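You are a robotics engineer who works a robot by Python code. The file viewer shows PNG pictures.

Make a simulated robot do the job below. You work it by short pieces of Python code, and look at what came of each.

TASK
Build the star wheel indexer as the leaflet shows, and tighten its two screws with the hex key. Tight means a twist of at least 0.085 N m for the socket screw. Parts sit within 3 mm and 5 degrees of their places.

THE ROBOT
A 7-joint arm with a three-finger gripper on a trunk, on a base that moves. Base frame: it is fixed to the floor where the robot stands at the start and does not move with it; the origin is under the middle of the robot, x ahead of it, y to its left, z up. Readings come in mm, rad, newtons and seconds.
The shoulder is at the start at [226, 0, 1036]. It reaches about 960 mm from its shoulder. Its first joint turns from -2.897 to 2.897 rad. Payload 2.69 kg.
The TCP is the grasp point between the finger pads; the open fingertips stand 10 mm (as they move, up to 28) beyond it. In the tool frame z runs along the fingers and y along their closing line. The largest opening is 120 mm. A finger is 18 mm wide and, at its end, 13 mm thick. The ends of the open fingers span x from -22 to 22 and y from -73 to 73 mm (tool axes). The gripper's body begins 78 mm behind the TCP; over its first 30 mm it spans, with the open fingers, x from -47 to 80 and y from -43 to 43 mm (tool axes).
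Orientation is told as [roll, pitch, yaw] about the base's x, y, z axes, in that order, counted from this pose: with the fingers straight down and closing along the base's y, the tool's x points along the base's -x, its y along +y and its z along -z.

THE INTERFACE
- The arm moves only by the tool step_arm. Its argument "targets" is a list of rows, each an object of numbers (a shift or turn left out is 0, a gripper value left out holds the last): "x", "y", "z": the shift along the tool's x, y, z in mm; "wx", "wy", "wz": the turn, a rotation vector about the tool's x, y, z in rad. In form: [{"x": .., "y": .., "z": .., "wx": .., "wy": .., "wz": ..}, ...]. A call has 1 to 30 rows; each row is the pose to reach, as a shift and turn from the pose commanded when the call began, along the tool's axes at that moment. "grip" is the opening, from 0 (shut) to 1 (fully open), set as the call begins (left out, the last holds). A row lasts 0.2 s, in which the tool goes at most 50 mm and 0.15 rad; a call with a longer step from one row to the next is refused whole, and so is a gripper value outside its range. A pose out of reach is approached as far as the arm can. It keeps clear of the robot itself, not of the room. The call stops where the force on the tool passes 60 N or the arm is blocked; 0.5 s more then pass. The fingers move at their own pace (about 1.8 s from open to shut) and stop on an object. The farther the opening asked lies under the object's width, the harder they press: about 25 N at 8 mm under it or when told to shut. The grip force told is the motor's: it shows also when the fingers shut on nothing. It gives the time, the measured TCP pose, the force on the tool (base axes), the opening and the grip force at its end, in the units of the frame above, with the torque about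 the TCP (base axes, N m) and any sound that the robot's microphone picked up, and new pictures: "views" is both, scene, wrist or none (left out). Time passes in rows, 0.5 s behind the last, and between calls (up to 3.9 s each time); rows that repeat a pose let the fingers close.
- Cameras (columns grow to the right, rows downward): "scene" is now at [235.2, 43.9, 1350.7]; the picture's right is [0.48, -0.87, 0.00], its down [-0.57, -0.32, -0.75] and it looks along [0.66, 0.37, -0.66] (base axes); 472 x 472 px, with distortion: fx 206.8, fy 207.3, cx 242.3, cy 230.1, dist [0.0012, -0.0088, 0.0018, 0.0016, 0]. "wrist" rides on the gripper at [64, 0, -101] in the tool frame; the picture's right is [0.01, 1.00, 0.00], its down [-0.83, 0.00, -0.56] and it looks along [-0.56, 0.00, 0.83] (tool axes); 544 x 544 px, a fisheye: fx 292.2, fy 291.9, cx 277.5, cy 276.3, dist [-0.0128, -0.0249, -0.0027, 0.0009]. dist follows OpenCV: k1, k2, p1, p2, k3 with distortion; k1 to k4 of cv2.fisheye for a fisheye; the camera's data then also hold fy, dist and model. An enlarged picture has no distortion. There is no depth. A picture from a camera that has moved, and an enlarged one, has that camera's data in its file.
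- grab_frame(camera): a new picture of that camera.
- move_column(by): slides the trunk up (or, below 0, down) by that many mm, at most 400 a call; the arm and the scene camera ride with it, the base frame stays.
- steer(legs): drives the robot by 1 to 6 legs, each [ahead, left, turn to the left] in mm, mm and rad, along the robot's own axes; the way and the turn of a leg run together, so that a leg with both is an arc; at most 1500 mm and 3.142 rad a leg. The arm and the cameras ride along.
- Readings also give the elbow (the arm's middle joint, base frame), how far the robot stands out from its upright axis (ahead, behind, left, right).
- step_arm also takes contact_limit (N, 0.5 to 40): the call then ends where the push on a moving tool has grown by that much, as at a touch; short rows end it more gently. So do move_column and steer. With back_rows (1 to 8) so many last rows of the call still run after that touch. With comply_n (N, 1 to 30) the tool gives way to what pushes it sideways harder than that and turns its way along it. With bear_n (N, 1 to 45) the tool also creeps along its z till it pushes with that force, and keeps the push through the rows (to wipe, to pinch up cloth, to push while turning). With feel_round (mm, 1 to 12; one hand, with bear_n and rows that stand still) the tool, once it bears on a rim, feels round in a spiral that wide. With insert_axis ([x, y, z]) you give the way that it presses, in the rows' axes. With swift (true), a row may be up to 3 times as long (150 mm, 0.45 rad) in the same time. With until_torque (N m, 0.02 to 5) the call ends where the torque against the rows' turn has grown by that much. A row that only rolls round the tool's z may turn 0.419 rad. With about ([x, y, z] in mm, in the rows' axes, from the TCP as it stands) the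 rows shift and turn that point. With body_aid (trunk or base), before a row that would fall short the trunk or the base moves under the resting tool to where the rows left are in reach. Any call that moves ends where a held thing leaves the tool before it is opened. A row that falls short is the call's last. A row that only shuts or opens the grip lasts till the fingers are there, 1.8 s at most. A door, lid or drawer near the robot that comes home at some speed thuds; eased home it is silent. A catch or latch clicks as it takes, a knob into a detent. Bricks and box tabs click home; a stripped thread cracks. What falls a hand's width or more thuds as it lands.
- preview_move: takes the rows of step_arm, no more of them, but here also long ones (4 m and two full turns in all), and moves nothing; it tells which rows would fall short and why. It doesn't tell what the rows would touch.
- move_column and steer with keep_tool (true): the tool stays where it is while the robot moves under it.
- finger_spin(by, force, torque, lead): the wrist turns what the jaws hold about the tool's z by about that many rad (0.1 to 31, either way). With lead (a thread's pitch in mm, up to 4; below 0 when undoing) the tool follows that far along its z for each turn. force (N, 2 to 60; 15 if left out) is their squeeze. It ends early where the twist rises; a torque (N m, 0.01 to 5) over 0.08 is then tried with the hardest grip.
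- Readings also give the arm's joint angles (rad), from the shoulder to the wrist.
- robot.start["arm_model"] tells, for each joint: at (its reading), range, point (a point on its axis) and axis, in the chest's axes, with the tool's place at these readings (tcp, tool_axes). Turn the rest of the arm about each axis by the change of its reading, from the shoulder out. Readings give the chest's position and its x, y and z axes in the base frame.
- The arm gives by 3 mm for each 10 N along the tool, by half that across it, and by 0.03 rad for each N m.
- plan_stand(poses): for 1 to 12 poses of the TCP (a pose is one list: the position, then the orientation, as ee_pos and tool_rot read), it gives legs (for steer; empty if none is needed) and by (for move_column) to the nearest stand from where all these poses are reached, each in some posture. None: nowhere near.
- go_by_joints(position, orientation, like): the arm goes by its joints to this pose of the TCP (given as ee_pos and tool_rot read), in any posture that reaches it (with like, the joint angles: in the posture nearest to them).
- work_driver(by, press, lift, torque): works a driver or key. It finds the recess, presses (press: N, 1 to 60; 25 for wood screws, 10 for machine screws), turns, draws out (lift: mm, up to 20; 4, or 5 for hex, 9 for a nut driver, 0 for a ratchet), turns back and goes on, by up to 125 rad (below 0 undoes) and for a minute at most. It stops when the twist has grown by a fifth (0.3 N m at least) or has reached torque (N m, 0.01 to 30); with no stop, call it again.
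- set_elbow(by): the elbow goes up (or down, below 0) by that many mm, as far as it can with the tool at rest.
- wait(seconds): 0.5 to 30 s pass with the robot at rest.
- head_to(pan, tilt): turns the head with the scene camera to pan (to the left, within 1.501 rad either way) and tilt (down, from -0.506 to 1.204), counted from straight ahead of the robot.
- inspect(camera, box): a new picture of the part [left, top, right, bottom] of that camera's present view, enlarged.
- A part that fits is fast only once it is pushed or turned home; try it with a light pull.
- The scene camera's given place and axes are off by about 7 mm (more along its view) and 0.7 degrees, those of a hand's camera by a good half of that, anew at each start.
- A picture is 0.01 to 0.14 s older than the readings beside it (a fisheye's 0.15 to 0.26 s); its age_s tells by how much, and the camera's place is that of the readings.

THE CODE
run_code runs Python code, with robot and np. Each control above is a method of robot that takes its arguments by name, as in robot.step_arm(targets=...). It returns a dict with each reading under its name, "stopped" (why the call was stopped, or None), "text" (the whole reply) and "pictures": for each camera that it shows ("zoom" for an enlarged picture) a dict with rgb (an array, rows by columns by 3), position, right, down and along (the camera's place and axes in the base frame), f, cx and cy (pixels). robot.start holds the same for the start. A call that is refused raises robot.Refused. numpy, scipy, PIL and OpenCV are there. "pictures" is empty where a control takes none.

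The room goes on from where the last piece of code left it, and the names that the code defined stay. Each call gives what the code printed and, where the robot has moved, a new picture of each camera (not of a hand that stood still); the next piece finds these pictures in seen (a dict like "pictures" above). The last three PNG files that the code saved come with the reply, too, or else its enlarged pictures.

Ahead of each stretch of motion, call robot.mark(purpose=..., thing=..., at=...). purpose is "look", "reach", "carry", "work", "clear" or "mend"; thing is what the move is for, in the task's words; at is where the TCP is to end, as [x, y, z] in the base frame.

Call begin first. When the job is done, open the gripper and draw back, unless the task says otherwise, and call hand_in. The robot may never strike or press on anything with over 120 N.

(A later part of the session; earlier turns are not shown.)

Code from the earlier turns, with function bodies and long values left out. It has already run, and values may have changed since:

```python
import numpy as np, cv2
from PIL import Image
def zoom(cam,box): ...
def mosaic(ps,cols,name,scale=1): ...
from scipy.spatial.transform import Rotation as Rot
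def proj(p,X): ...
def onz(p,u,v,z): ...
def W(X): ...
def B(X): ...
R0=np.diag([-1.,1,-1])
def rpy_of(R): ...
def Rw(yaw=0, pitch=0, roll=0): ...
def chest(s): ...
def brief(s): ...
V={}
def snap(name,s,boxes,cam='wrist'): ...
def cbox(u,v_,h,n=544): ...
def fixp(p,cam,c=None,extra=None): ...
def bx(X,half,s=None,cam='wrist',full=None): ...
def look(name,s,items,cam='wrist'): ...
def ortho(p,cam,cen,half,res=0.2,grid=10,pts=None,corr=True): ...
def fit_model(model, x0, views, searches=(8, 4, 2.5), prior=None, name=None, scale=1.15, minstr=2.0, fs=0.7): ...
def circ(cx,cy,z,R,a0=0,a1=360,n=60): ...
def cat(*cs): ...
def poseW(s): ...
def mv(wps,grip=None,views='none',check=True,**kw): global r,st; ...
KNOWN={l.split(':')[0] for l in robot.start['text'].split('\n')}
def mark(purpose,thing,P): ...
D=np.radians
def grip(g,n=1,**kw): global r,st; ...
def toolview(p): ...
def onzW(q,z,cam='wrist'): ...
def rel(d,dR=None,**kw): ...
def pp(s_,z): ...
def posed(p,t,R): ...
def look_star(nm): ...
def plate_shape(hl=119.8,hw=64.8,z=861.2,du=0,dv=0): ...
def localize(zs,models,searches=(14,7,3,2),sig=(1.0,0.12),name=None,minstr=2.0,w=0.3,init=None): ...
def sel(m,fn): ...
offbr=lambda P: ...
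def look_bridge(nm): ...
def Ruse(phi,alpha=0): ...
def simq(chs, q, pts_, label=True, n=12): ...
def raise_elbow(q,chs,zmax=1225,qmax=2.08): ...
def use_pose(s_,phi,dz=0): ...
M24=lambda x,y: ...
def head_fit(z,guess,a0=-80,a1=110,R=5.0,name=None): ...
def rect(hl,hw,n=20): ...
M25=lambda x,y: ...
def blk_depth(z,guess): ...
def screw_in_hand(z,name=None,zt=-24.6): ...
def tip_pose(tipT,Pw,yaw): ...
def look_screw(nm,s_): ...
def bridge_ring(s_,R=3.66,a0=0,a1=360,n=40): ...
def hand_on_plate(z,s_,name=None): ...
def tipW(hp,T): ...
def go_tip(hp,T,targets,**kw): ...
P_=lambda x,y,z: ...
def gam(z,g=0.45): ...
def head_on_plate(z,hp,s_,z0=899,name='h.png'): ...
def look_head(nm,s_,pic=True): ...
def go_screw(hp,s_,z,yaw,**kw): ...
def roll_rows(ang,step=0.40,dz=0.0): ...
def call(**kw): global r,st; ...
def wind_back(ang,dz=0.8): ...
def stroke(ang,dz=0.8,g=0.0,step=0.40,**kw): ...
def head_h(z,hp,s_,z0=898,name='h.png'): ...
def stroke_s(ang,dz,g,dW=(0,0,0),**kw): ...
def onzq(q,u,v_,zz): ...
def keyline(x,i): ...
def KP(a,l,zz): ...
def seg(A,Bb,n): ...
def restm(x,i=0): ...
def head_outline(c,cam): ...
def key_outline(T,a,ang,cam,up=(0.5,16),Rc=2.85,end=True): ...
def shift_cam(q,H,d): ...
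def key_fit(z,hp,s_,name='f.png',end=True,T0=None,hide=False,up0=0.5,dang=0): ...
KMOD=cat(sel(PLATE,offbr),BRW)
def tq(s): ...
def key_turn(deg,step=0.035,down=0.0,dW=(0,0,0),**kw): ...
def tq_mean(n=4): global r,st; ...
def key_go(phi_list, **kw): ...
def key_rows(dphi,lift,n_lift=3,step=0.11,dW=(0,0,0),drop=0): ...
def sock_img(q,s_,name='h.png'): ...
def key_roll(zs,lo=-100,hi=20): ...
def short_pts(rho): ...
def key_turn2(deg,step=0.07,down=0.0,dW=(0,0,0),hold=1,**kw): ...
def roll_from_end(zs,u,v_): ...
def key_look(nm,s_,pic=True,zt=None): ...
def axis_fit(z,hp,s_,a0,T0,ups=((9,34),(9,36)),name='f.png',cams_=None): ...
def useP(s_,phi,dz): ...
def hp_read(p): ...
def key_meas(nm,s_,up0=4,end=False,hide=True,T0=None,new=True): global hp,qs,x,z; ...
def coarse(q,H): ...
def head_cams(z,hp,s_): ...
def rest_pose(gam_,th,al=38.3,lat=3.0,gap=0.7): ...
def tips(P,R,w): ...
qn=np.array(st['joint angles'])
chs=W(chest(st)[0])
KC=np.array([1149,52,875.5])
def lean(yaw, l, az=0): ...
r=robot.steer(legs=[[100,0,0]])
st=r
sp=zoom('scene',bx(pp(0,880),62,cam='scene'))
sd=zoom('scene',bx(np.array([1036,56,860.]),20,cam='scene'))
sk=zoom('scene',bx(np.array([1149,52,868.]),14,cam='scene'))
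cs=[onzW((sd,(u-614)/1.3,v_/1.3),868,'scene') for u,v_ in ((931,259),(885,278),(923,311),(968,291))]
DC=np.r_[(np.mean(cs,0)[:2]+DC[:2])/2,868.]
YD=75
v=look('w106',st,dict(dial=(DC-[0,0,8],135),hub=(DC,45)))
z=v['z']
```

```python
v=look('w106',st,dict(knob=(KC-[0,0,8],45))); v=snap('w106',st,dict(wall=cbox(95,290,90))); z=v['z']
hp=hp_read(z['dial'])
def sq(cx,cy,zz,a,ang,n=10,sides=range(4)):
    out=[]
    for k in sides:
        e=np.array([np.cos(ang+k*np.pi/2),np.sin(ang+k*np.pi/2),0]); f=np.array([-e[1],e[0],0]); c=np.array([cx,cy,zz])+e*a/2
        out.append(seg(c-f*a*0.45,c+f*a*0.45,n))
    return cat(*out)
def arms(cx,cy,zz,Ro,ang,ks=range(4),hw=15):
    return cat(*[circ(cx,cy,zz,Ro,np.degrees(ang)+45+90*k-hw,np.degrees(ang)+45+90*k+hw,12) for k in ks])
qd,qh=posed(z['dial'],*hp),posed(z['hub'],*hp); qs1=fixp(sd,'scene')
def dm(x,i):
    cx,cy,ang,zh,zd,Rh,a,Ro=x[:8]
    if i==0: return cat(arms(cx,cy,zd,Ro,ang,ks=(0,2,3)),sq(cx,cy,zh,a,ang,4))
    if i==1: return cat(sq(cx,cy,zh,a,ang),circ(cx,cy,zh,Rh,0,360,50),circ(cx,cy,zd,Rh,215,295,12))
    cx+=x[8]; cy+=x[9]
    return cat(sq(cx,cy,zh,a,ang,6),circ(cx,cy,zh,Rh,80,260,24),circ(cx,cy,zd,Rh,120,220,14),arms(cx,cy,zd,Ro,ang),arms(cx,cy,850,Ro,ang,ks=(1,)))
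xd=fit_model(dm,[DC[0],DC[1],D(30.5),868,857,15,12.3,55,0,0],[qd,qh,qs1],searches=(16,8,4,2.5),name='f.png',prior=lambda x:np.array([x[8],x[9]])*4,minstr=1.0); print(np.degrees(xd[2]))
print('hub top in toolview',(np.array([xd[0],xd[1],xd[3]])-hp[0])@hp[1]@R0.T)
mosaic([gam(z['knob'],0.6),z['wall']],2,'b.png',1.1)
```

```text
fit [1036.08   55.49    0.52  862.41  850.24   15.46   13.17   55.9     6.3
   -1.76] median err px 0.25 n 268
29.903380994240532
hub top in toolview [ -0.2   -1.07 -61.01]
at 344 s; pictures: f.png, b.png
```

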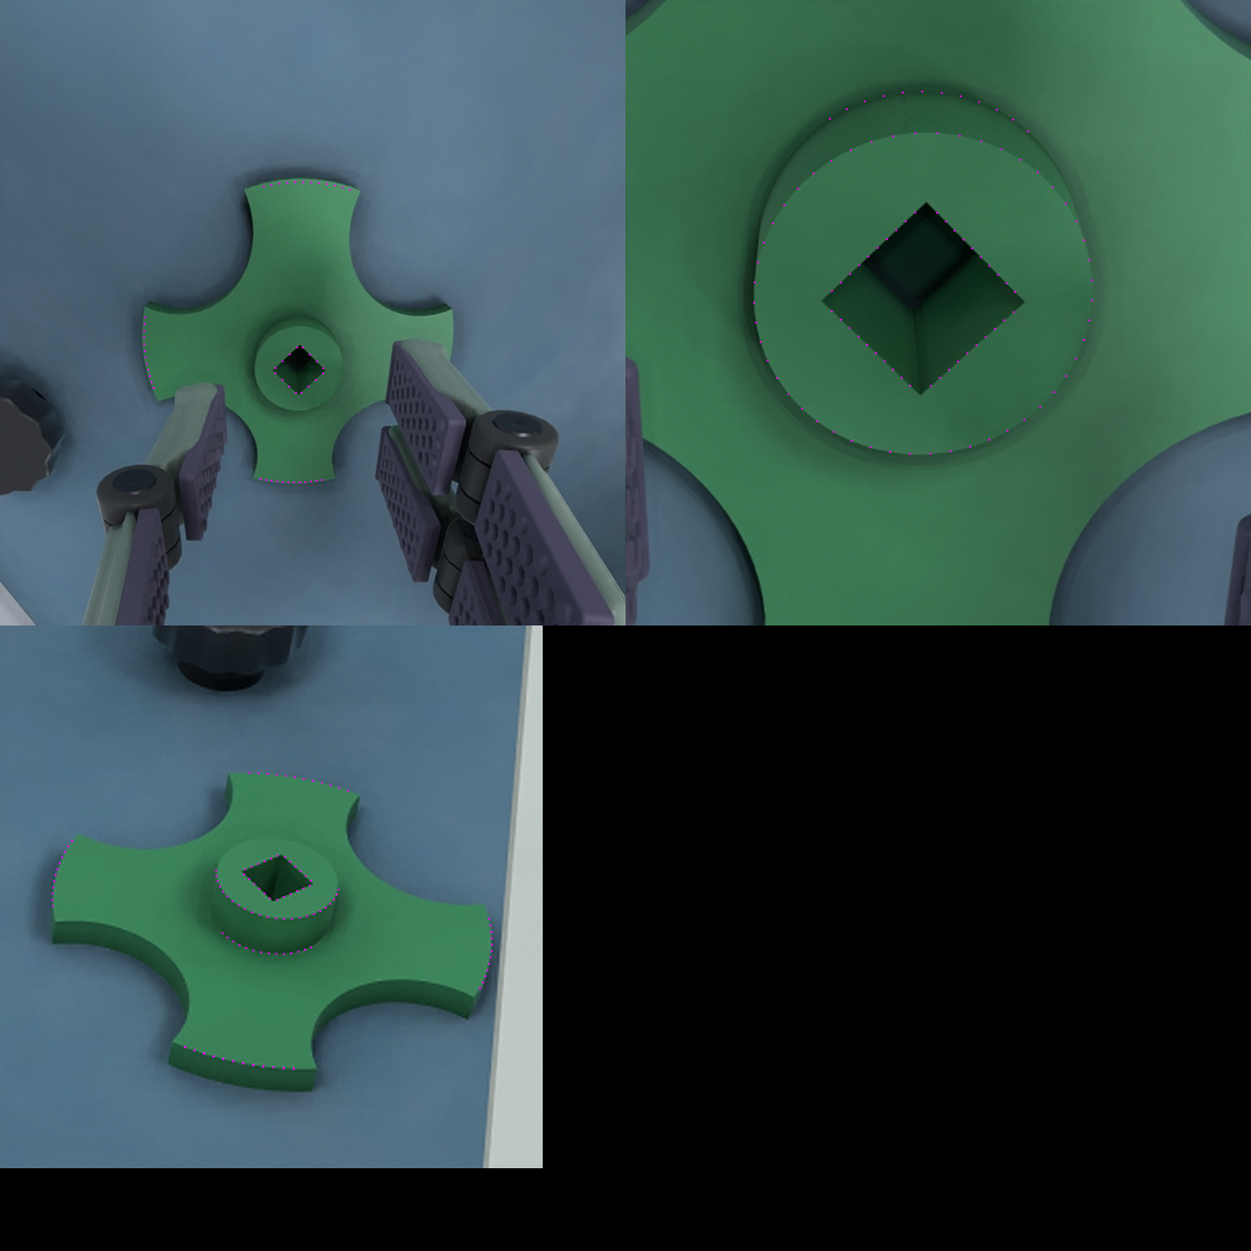

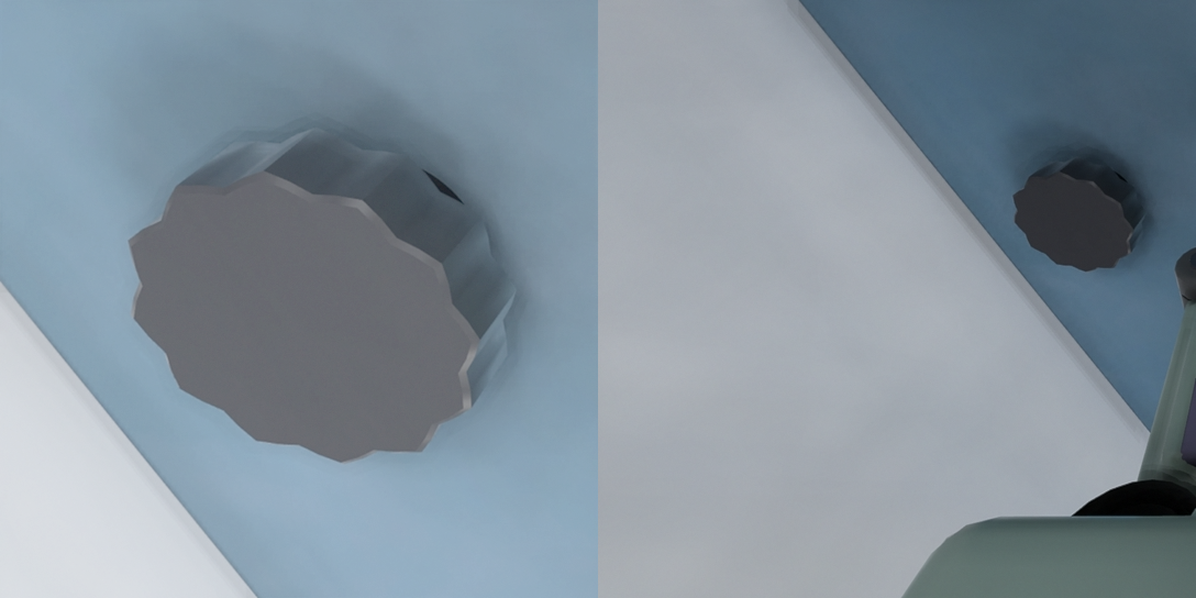

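```python
def dm(x,i):
    cx,cy,ang,zh,Rh,a,Ro=x[:7]; zd=857
    if i==0: return cat(arms(cx,cy,zd,Ro,ang,ks=(0,2,3)),sq(cx,cy,zh,a,ang,4))
    if i==1: return cat(sq(cx,cy,zh,a,ang),circ(cx,cy,zh,Rh,0,360,50),circ(cx,cy,zd,Rh,215,295,12))
    cx+=x[7]; cy+=x[8]
    return cat(sq(cx,cy,zh,a,ang,6),circ(cx,cy,zh,Rh,80,260,24),circ(cx,cy,zd,Rh,120,220,14),arms(cx,cy,zd,Ro,ang))
xd=fit_model(dm,[1035.5,53.2,D(30),868.7,15,12.7,54.5,0,1.5],[qd,qh,qs1],searches=(12,6,3,2.5),name='f.png',minstr=1.0); print(np.degrees(xd[2]))
o=(np.array([xd[0],xd[1],xd[3]])-hp[0])@hp[1]@R0.T; print('hub top in toolview',o,hp[0])
qk=posed(gam(z['knob'],0.6),*hp)
for u,v_ in ((0,283),(257,598)): print('table edge',onzq(qk,u/1.1,v_/1.1,850))
```

```text
fit [1035.75   52.85    0.52  868.92   14.86   12.65   54.97   -0.87    3.01] median err px 0.24 n 264
29.95335331828279
hub top in toolview [ -2.76  -1.31 -54.46] [1036.06   54.96  923.42]
table edge [1205.1    41.57  850.  ]
table edge [1205.33  105.05  850.  ]
at 344 s; pictures: f.png
```

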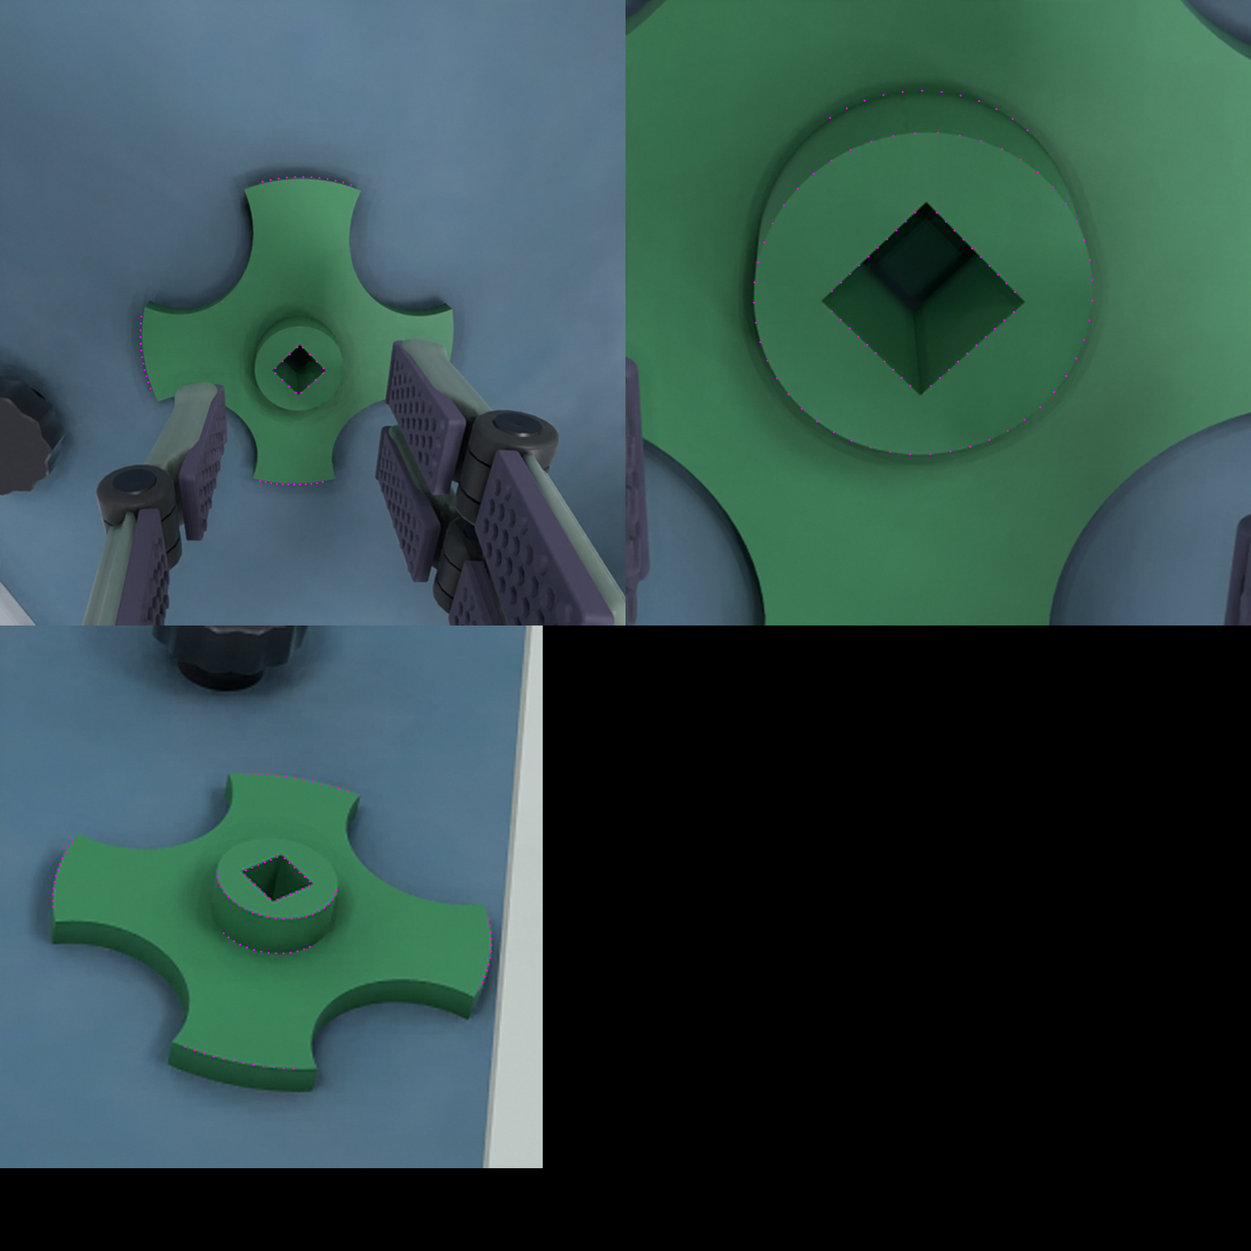

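```python
def dial_tv(z,x0,name='f.png',ks=(0,2,3),arcs=None,hw=15):
    # dial in toolview: hub top centre x,y,z and hole angle
    qa,qb=toolview(z['dial']),toolview(z['hub'])
    def m(x,i):
        cx,cy,zh,ang=x[:4]
        if i==0: return cat(arms(cx,cy,zh-12,55,ang,ks=ks,hw=hw),sq(cx,cy,zh,12.8,ang,4))
        return cat(sq(cx,cy,zh,12.8,ang),*[circ(cx,cy,zh,15,a0,a1,int((a1-a0)/7)) for a0,a1 in (arcs or [(0,360)])])
    x=fit_model(m,x0,[qa,qb],searches=(12,6,3,2.5),name=name,minstr=1.0); print('hub top',x[:3],'hole angle',np.degrees(x[3])); return x
xt=dial_tv(z,[-2.2,-1.3,-56,D(-45)],name=None)
d=np.array([xt[0],xt[1]-0.3,xt[2]+19.5]); t,R=poseW(st); dW=R@R0.T@d; print(dW)
mv([(t+[dW[0],dW[1],dW[2]*0.6],Rw(D(YD))),(t+dW+[0,0,2.5],Rw(D(YD)))],vmax=12,acc=7,blend=8,hold=1,check=False)
v=look('w107',st,dict(dial=(DC-[0,0,8],150),hub=(DC,52))); z=v['z']
xt=dial_tv(z,[0,0.3,-22,D(-45)],ks=(2,),arcs=[(-70,70),(130,230)])
```

```text
fit [ -2.09  -1.27 -56.23  -0.78] median err px 0.47 n 143
hub top [ -2.09  -1.27 -56.23] hole angle -44.80853888664915
[  0.9   -2.14 -36.75]
t 345.0 stop None | tcpW [1037.19   53.89  890.1 ] rpyW(deg) [-0.06  0.17 74.77] | w 45.8 gf 0.1 | F_W [-0.12 -0.08  0.2 ] T_W [ 0.01 -0.   -0.02] | elbW [ 816.  342. 1127.] q [-0.51  1.84  1.62  1.53  1.29  1.53  0.83] chestz 1031.1
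fit [  2.76   0.57 -27.96  -0.79] median err px 0.95 n 52
hub top [  2.76   0.57 -27.96] hole angle -45.129048954111404
at 345 s; pictures: scene, wrist, f.png
```

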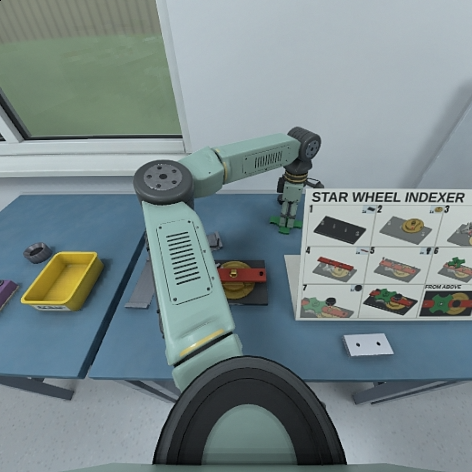

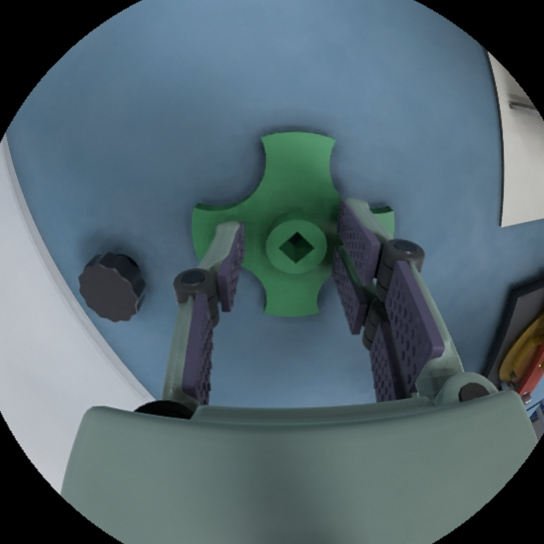

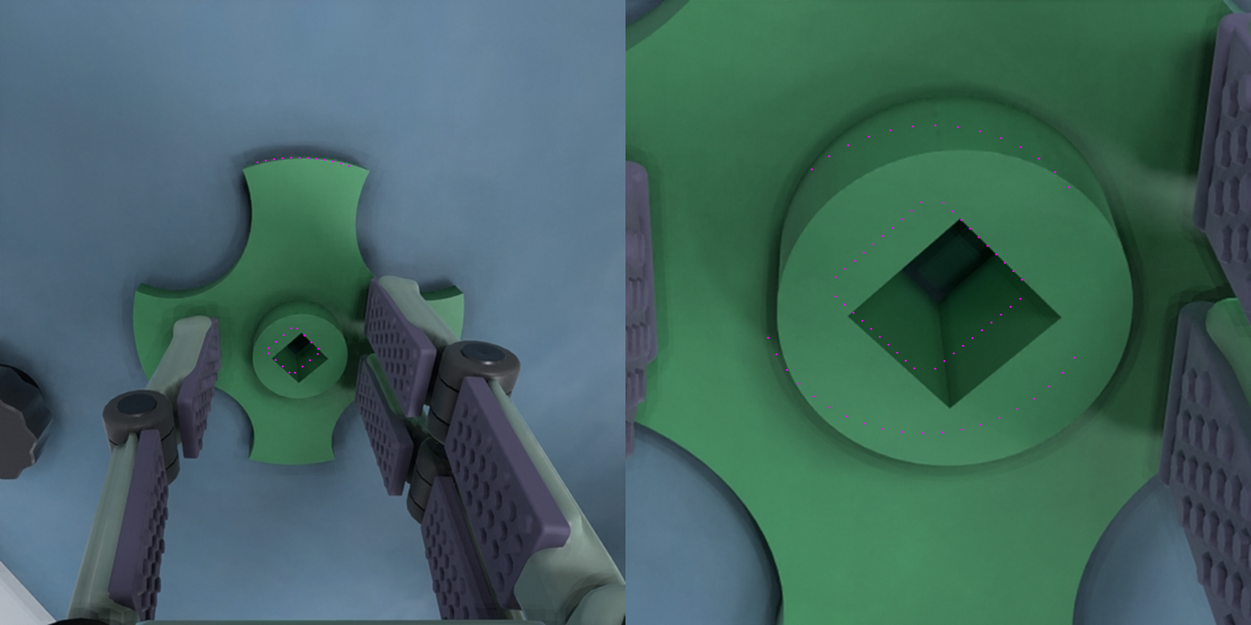

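```python
def hole_center(zh_):
    g=np.asarray(zh_['rgb']).astype(float)[...,1]; n=g.shape[0]; sub=g[n//4:3*n//4,n//4:3*n//4]; m=sub<np.percentile(sub,50)*0.72
    from scipy.ndimage import label as _lab
    L,k=_lab(m); s_=np.argmax(np.bincount(L.ravel())[1:])+1; jj,ii=np.nonzero(L==s_); return (ii.min()+ii.max())/2+n//4,(jj.min()+jj.max())/2+n//4
u,v_=hole_center(z['hub']); c0=W(onz(toolview(z['hub']),u,v_,-22)); print(u,v_,c0)
xt=dial_tv(z,[c0[0],c0[1],-22,D(-45)],ks=(1,3),arcs=[(0,360)])
```

```text
286.0 272.5 [  2.09   2.55 -22.  ]
fit [  2.47   2.54 -22.13  -0.78] median err px 0.25 n 130
hub top [  2.47   2.54 -22.13] hole angle -44.84189463147664
at 345 s; pictures: f.png
```

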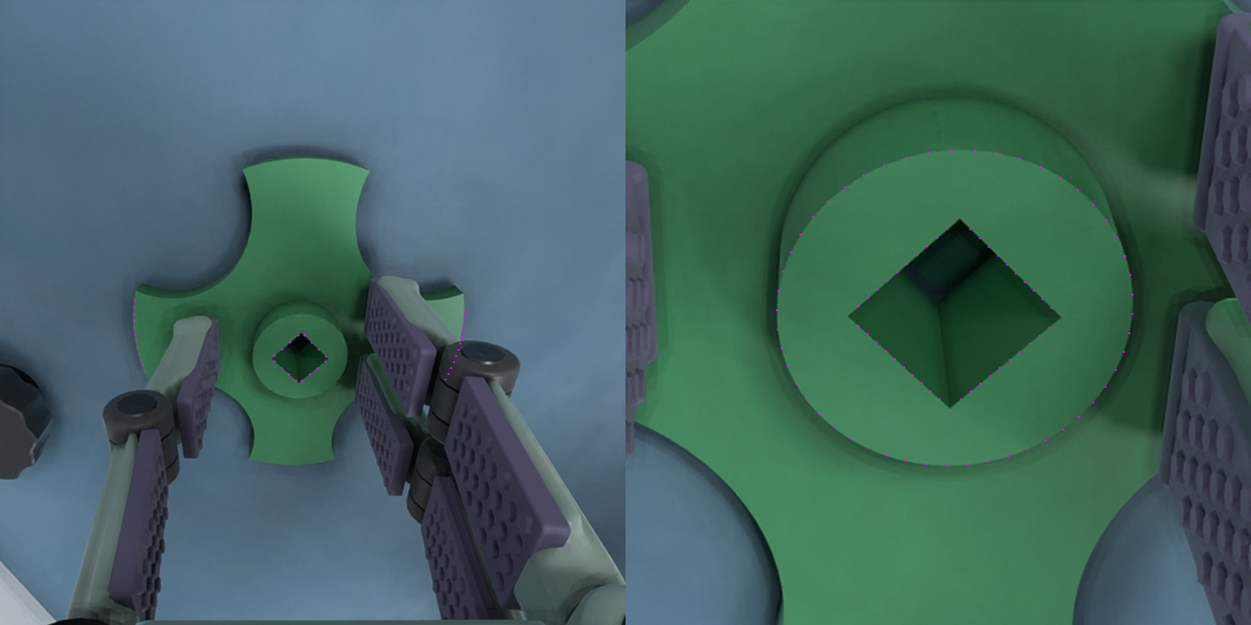

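```python
t,R=poseW(st); dW=R@R0.T@np.array([xt[0]-0.2,xt[1]-0.4,xt[2]+19.6])
rel(dW,vmax=2.5,acc=2.5,contact_limit=4,check=False)
grip(0.19)
v=look('w108',st,dict(dial=(DC-[0,0,8],150),hub=(DC,52))); z=v['z']
u,v_=hole_center(z['hub']); c0=W(onz(toolview(z['hub']),u,v_,-20))
xt=dial_tv(z,[c0[0],c0[1],-20,D(-45)],ks=(0,1,2),arcs=[(-60,60),(130,230)])
```

```text
t 346.0 stop None | tcpW [1035.74   57.26  886.2 ] rpyW(deg) [-0.06  0.17 74.77] | w 45.8 gf 0.2 | F_W [-0.2   0.04  0.5 ] T_W [-0.03 -0.01  0.01] | elbW [ 818.  344. 1125.] q [-0.53  1.84  1.62  1.55  1.3   1.53  0.83] chestz 1031.1
t 347.3 stop None | tcpW [1035.74   57.26  886.6 ] rpyW(deg) [-0.06  0.17 74.77] | w 29.1 gf 14.5 | F_W [-0.39  0.08  0.1 ] T_W [ 0.02 -0.05 -0.02] | elbW [ 813.  344. 1126.] q [-0.53  1.84  1.62  1.55  1.29  1.53  0.83] chestz 1031.1
fit [ -0.41  -0.15 -17.66  -0.79] median err px 0.25 n 122
hub top [ -0.41  -0.15 -17.66] hole angle -45.04761585685026
at 347 s; pictures: scene, wrist, f.png
```

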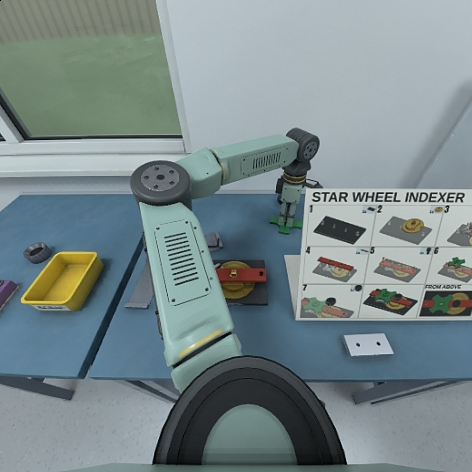

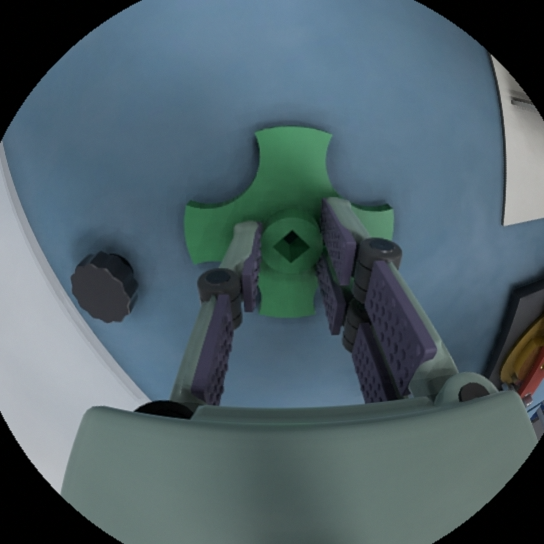

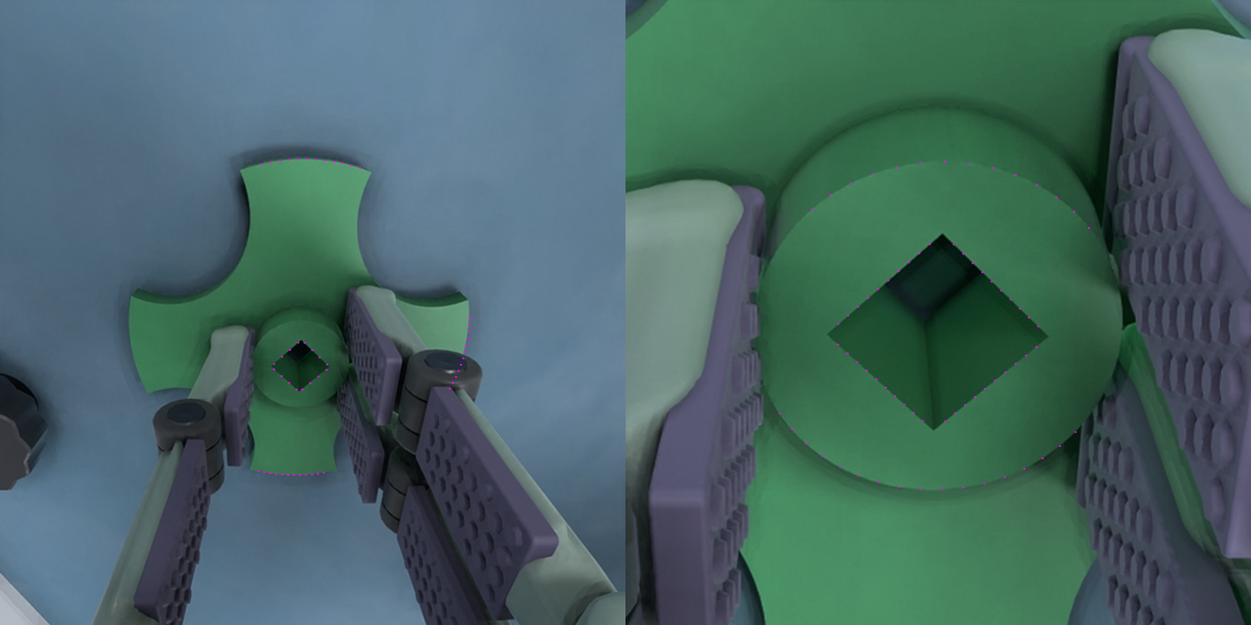

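```python
XD=xt.copy(); hpD=hp_read(z['dial']); print(np.degrees(rpy_of(hpD[1])))
spv=V['sdk2']['z']['p']
ims=[ortho(gam(spv,0.8),'scene',pp(s_,901.5),16,0.055,grid=0) for s_ in (35,-35)]
w=V['w55']['z']['wide']; hp55=localize([w,V['w55']['z']['mid']],KMOD,searches=(12,6,3,2))
ims.append(ortho(posed(gam(w,0.8),*hp55),'wrist',pp(-35,901.5),16,0.055,grid=0,corr=False))
w=V['w59']['z']['wide']; hp59=localize([w,V['w59']['z']['mid']],KMOD,searches=(12,6,3,2))
ims.insert(2,ortho(posed(gam(w,0.8),*hp59),'wrist',pp(35,901.5),16,0.055,grid=0,corr=False))
for im in ims:
    n=im.shape[0]; h=int(6/0.055); cv2.rectangle(im,(n//2-h,n//2-h),(n//2+h,n//2+h),(255,0,255),1)
Image.fromarray(np.vstack([np.hstack(ims[:2]),np.hstack(ims[2:])])).save('o.png')
print([k for k in V if 'wide' in V[k]['z']])
```

```text
[ 0.98 -0.03 74.85]
loc [-1.14  0.1  -0.09  0.06  1.12 -1.73] median px 0.52 165
loc [ 0.5   1.14 -1.67 -0.2   0.35 -0.04] median px 0.51 273
['w29', 'w30', 'w31', 'w32', 'w33', 'w34', 'w35', 'w36', 'w37', 'w38', 'w39', 'w40', 'w47', 'w48', 'w49', 'w50', 'w51', 'w52', 'w53', 'w54', 'w55', 'w56', 'w57', 'w58', 'w59', 'w66', 'w67', 'w68', 'w69', 'w70', 'w71', 'w72', 'w73', 'w74', 'w75', 'w76', 'w77', 'w78', 'w79', 'w80', 'w81', 'w82', 'w83', 'w84', 'w85', 'w86', 'w87', 'w88', 'w89', 'w90', 'w91', 'w92', 'w93', 'w94', 'w95', 'w96', 'w97', 'w98', 'w99', 'w100']
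at 347 s; pictures: o.png
```

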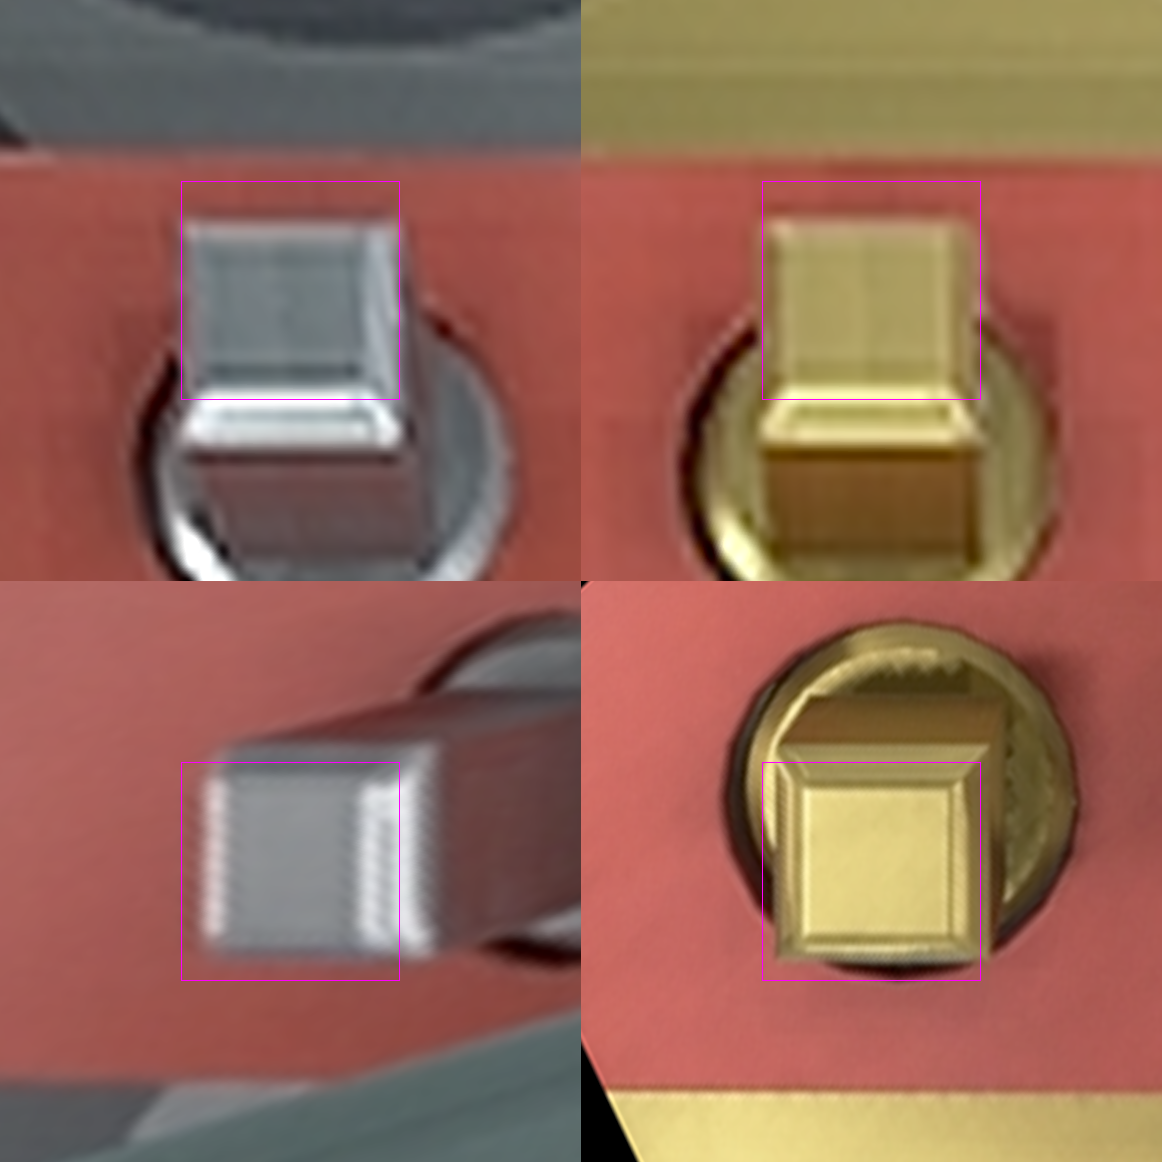

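```python
topW=hpD[0]+hpD[1]@R0.T@XD[:3]; DB=(topW-[0,0,19]-hpD[0])@hpD[1]; print('dial bottom in tool',DB)
t,R=poseW(st); dyaw=-0.1-(np.degrees(rpy_of(hpD[1])[2])+np.degrees(XD[3])); R2=Rot.from_euler('z',D(dyaw)).as_matrix()@R; print(dyaw)
Pt=pp(35,912)-R2@DB
mark('carry','green dial',pp(35,889.5)-R2@DB)
wps=[(t+[-3,6,60],R),(np.array([930,225,962.]),Rot.from_euler('z',D(dyaw*0.6)).as_matrix()@R),(Pt+[8,0,12],R2),(Pt,R2)]
mv(wps,vmax=34,acc=12,blend=22,hold=1)
v=snap('w109',st,dict(dial=cbox(290,230,150),hub=cbox(291,245,52),wide=cbox(290,235,200))); z=v['z']
z['scene']=zoom('scene',bx(pp(35,905),32,cam='scene'))
mosaic([z['wide'],z['scene']],2,'a.png',1.2)
```

```text
dial bottom in tool [ 0.42 -0.47 36.65]
-29.902393074254157
t 350.7 stop None | tcpW [803.64 297.74 947.9 ] rpyW(deg) [-0.17  0.06 45.44] | w 29.1 gf 14.2 | F_W [-0.05  0.73 -0.7 ] T_W [-0.01  0.03 -0.01] | elbW [ 553.  548. 1115.] q [-1.5   1.77  1.17  2.3   1.15  1.72  1.48] chestz 1029.5
at 351 s; pictures: scene, wrist, a.png
```

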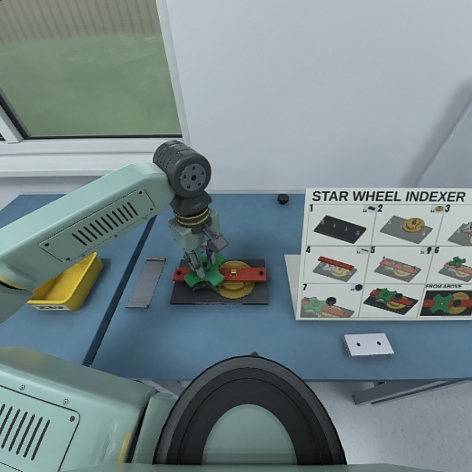

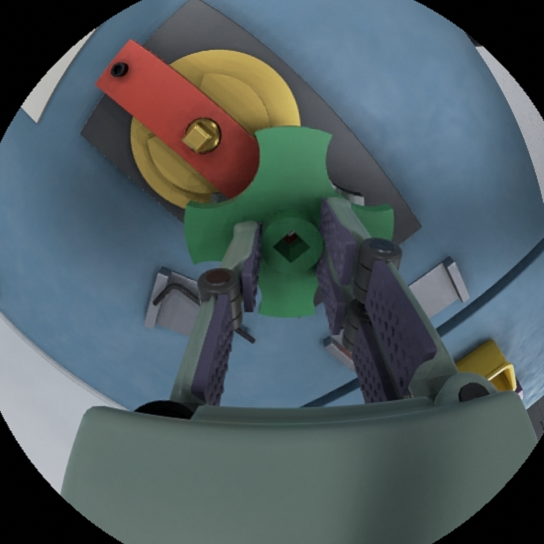

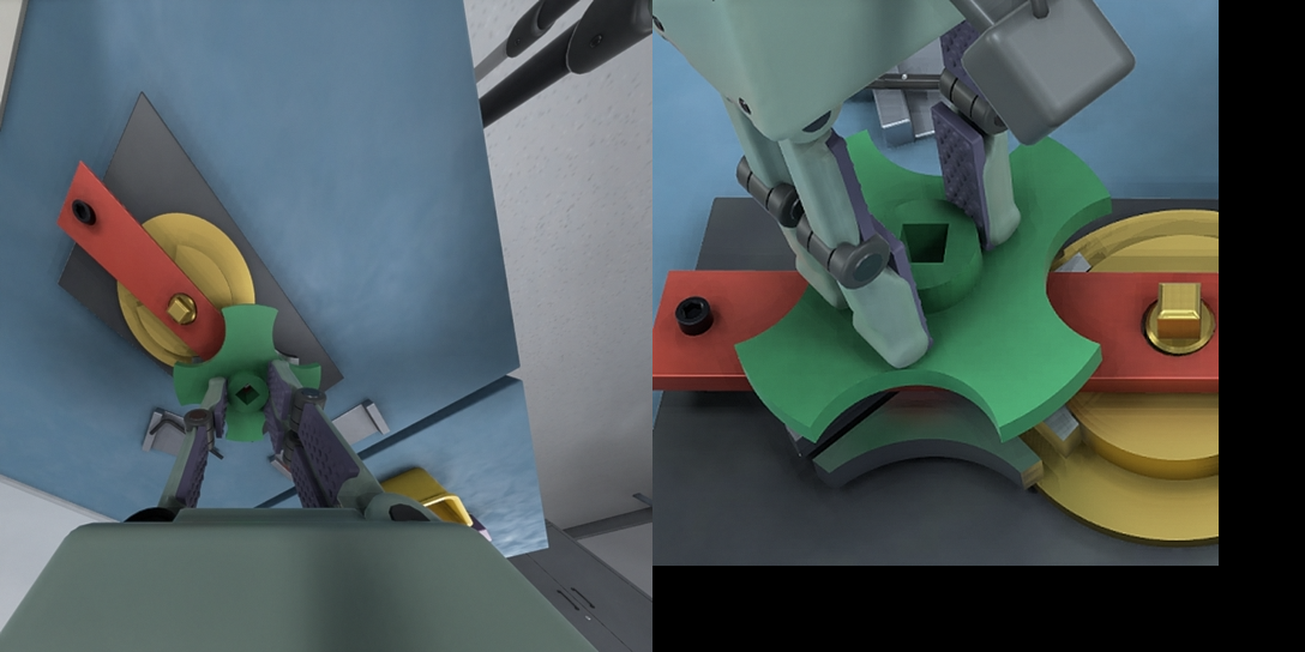

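```python
def green_mask(p,k=9):
    a=np.asarray(p['rgb']).astype(float); m=((a[...,1]>a[...,0]*1.25)&(a[...,1]>a[...,2]*1.12)).astype(np.uint8); return cv2.dilate(m,np.ones((k,k),np.uint8))
def visible(M,p,pose,rad=0,extra=None):
    q=posed(p,*pose); uv=np.round(proj(q,B(M[0]))).astype(int); n=p['rgb'].shape[0]; ok=(uv>=0).all(1)&(uv<n).all(1)
    m=green_mask(p,15); ok[ok]&=m[uv[ok,1],uv[ok,0]]==0
    full=posed(FULLW,*pose); uf=proj(full,B(M[0])); pm=np.array([cv2.pointPolygonTest(HANDPOLY,(float(a),float(b)),False)<0 for a,b in uf]); ok&=pm
    return M[0][ok],M[1][ok]
HANDPOLY=np.array([[215,215],[265,205],[320,190],[355,195],[410,235],[470,360],[544,380],[544,544],[0,544],[60,400],[165,390]],np.float32)
def loc_dial(nm,name=None):
    global FULLW
    v=snap(nm,st,dict(a=cbox(170,105,100),b=cbox(340,150,110),dial=cbox(290,230,150),hub=cbox(291,245,52))); z=v['z']; FULLW=v['full']; h0=hp_read(z['a'])
    hp=localize([z['a'],z['b']],[visible(KMOD,z['a'],h0),visible(KMOD,z['b'],h0)],searches=(16,8,4,2),name=name)
    return z,hp
z,hp=loc_dial('w109','l.png')
xt=dial_tv(z,XD,ks=(0,1,2),arcs=[(-60,60),(130,230)],name=None)
print('dial bottom - shaft',hp[0]+hp[1]@DB-pp(35,901.5),'hole angle',np.degrees(rpy_of(hp[1])[2]+xt[3]),'tilt',np.degrees(rpy_of(hp[1]))[:2],np.degrees(rpy_of(hpD[1]))[:2])
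```

```text
loc [ 1.95 -0.54  1.32 -0.02 -0.12 -0.14] median px 0.2 199
fit [ -0.46  -0.16 -17.57  -0.79] median err px 0.25 n 121
hub top [ -0.46  -0.16 -17.57] hole angle -44.994009338491736
dial bottom - shaft [-0.08 -1.22 10.69] hole angle 0.17003380753157352 tilt [ 0.78 -0.23] [ 0.98 -0.03]
at 351 s; pictures: l.png
```

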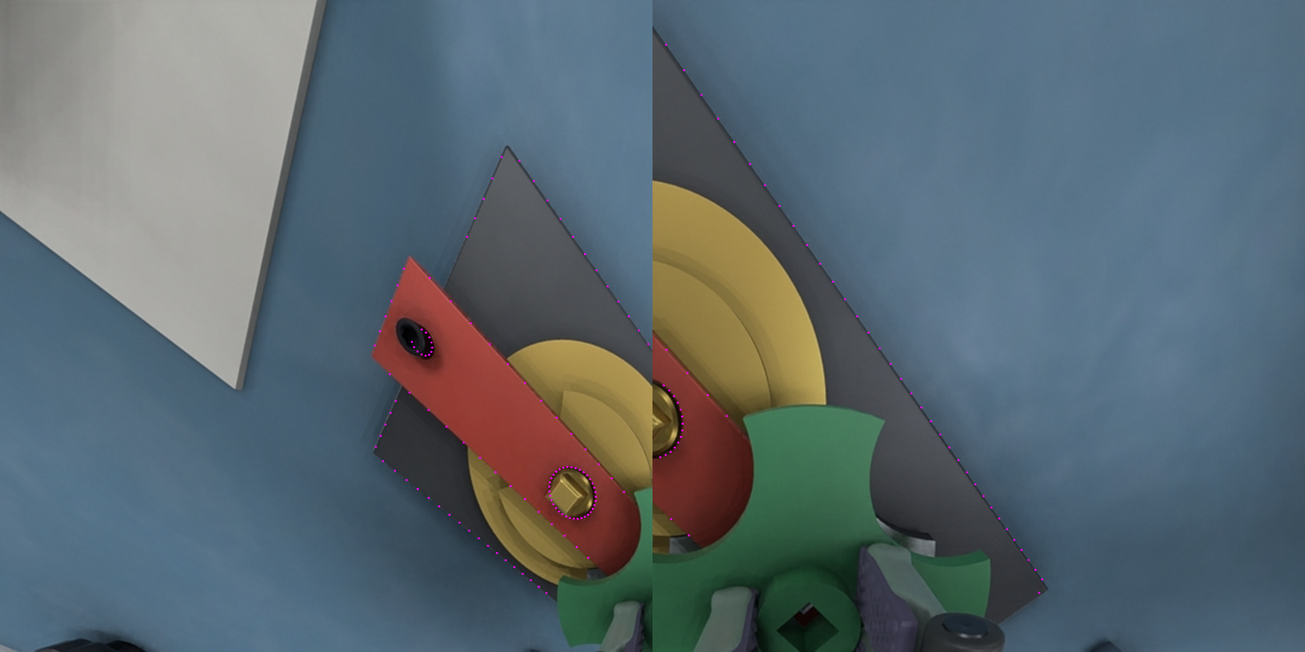

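```python
t,R=poseW(st); d=pp(35,903.0)-(hp[0]+hp[1]@DB)
mv([(t+[d[0],d[1],d[2]*0.6],R),(t+d,R)],vmax=4,acc=3,blend=2,hold=1,check=False)
z,hp=loc_dial('w110')
print('dial bottom - shaft',hp[0]+hp[1]@DB-pp(35,901.5),'hole angle',np.degrees(rpy_of(hp[1])[2]+xt[3]))
mosaic([gam(z['hub'],0.6),zoom('scene',bx(pp(35,905),32,cam='scene'))],2,'a.png',1.1)
```

```text
t 351.8 stop None | tcpW [804.66 297.73 939.9 ] rpyW(deg) [ 0.11  0.   45.38] | w 29.1 gf 14.8 | F_W [-0.71  1.99  3.  ] T_W [0.14 0.02 0.01] | elbW [ 555.  547. 1110.] q [-1.5   1.76  1.19  2.31  1.17  1.71  1.47] chestz 1029.6
loc [ 0.46 -1.66  0.04 -0.1  -0.17 -0.05] median px 0.18 195
dial bottom - shaft [-0.12 -1.6   1.33] hole angle 0.30785854410573665
at 352 s; pictures: scene, wrist, a.png
```

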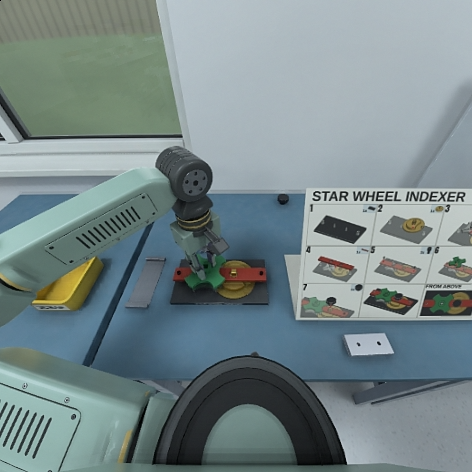

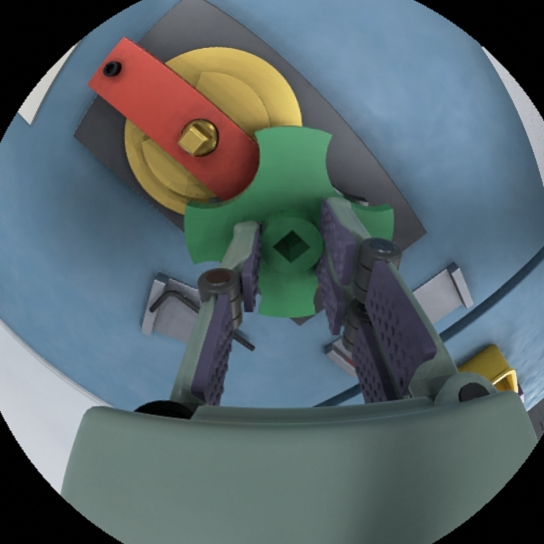

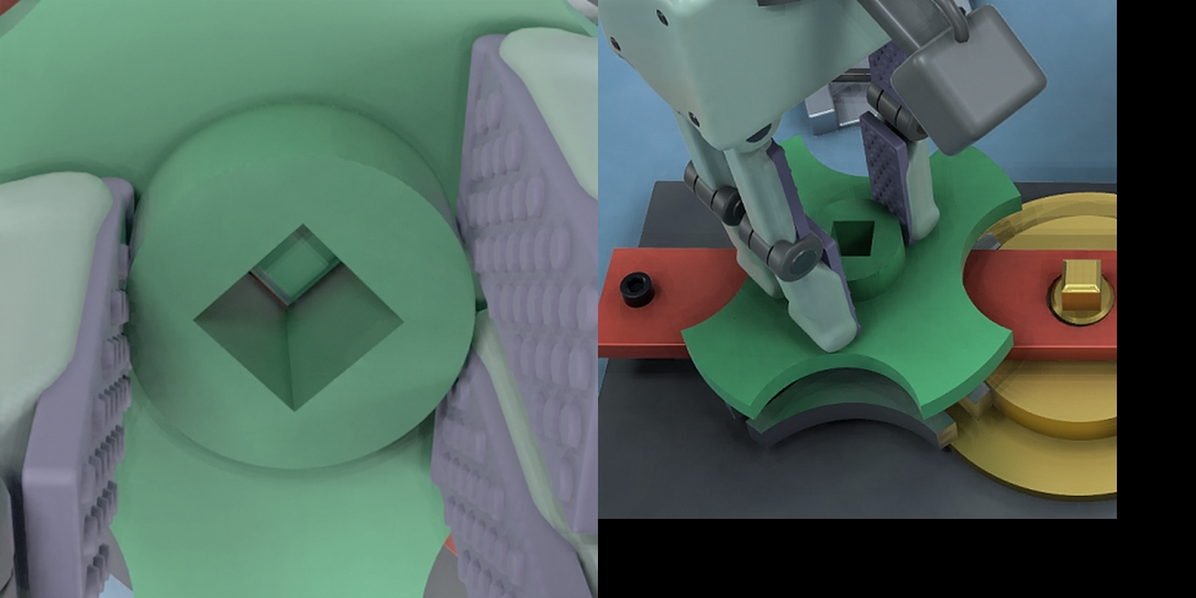

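```python
t,R=poseW(st)
mv([(t+[-0.1,1.6,-0.3],R),(t+[-0.1,1.6,-16],R)],vmax=1.8,acc=2,blend=0.5,contact_limit=5,check=False)
z,hp=loc_dial('w111')
xt=dial_tv(z,XD,ks=(0,1,2),arcs=[(-60,60),(130,230)],name=None)
print('dial bottom - shaft base',hp[0]+hp[1]@DB-pp(35,889),'hole angle',np.degrees(rpy_of(hp[1])[2]+xt[3]))
mosaic([gam(z['hub'],0.6),zoom('scene',bx(pp(35,900),32,cam='scene'))],2,'a.png',1.1)
```

```text
t 354.3 stop stopped in row 10: the force on the tool changed by as much as was asked; the commanded pose now lies on the row's line, as far along as the tool got | tcpW [804.38 299.32 928.3 ] rpyW(deg) [-0.06  0.11 45.32] | w 29.1 gf 14.8 | F_W [0.51 0.51 0.1 ] T_W [ 0.01  0.01 -0.01] | elbW [ 553.  550. 1102.] q [-1.51  1.74  1.22  2.33  1.2   1.7   1.48] chestz 1029.4
  >> ["stopped in row 10: the force on the tool changed by as much as was asked; the commanded pose now lies on the row's line, as far along as the tool got"]
loc [ 0.56 -1.47  0.66 -0.12 -0.03 -0.12] median px 0.22 192
fit [ -0.43  -0.15 -17.59  -0.79] median err px 0.24 n 122
hub top [ -0.43  -0.15 -17.59] hole angle -45.0823850817726
dial bottom - shaft base [-0.12  0.15  2.26] hole angle 0.21983475012879422
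at 354 s; pictures: scene, wrist, a.png
```

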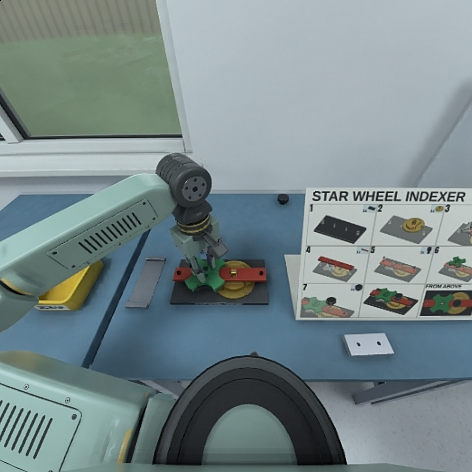

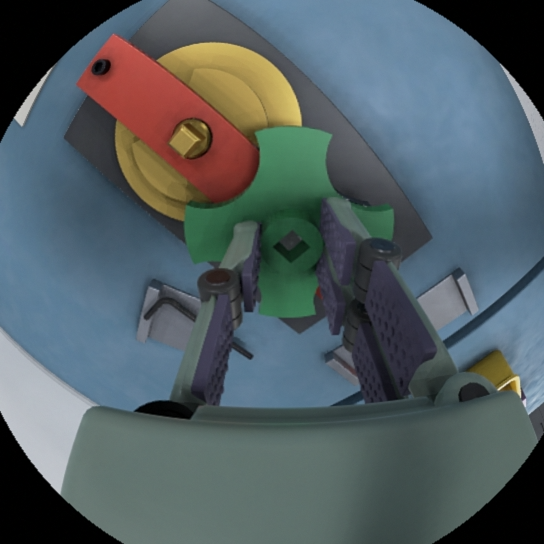

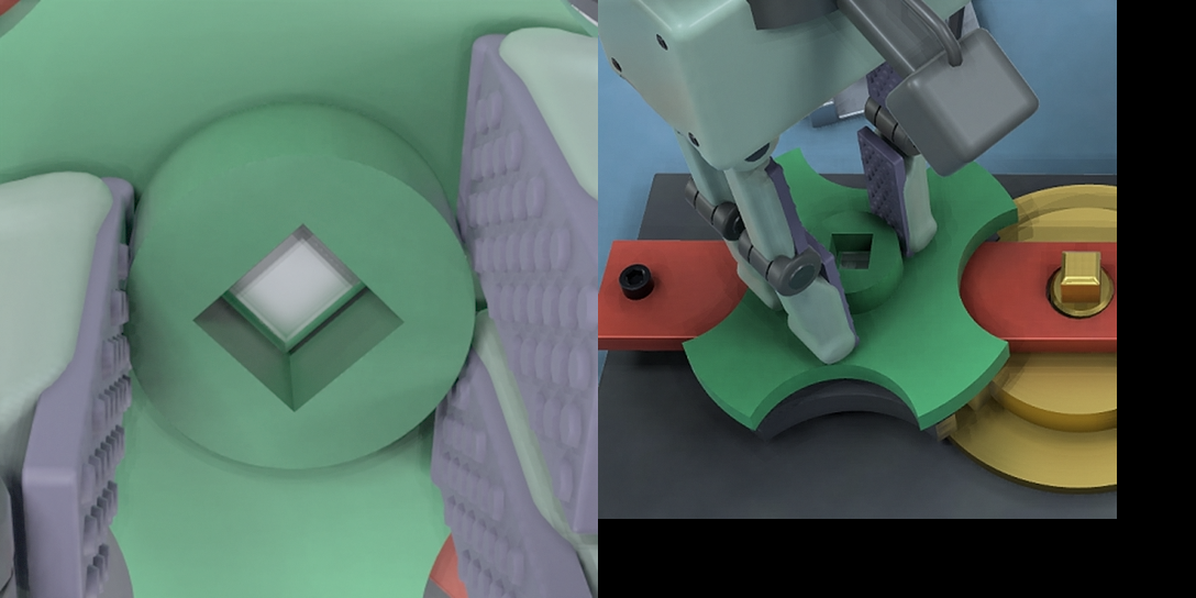

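```python
rel((0,0,-5),vmax=1.3,acc=2,contact_limit=10,check=False)
z,hp=loc_dial('w112')
xt=dial_tv(z,XD,ks=(0,1,2),arcs=[(-60,60),(130,230)],name=None)
print('dial bottom z',(hp[0]+hp[1]@R0.T@xt[:3])[2]-19)
```

```text
t 355.9 stop stopped in row 5: the force on the tool changed by as much as was asked; the commanded pose now lies on the row's line, as far along as the tool got | tcpW [804.38 299.32 928.3 ] rpyW(deg) [-0.06  0.11 45.32] | w 29.1 gf 14.9 | F_W [ 0.18 -0.14 -0.1 ] T_W [ 0.   -0.03  0.03] | elbW [ 553.  550. 1102.] q [-1.51  1.74  1.22  2.33  1.2   1.7   1.48] chestz 1029.4
  >> ["stopped in row 5: the force on the tool changed by as much as was asked; the commanded pose now lies on the row's line, as far along as the tool got"]
loc [ 0.43 -1.45  0.74 -0.11 -0.06 -0.12] median px 0.16 191
fit [ -0.42  -0.15 -17.59  -0.79] median err px 0.25 n 122
hub top [ -0.42  -0.15 -17.59] hole angle -45.1540620341981
dial bottom z 891.4069539675861
at 356 s; pictures: scene, wrist, 1053_zoom.png, 1054_zoom.png, 1055_zoom.png
```

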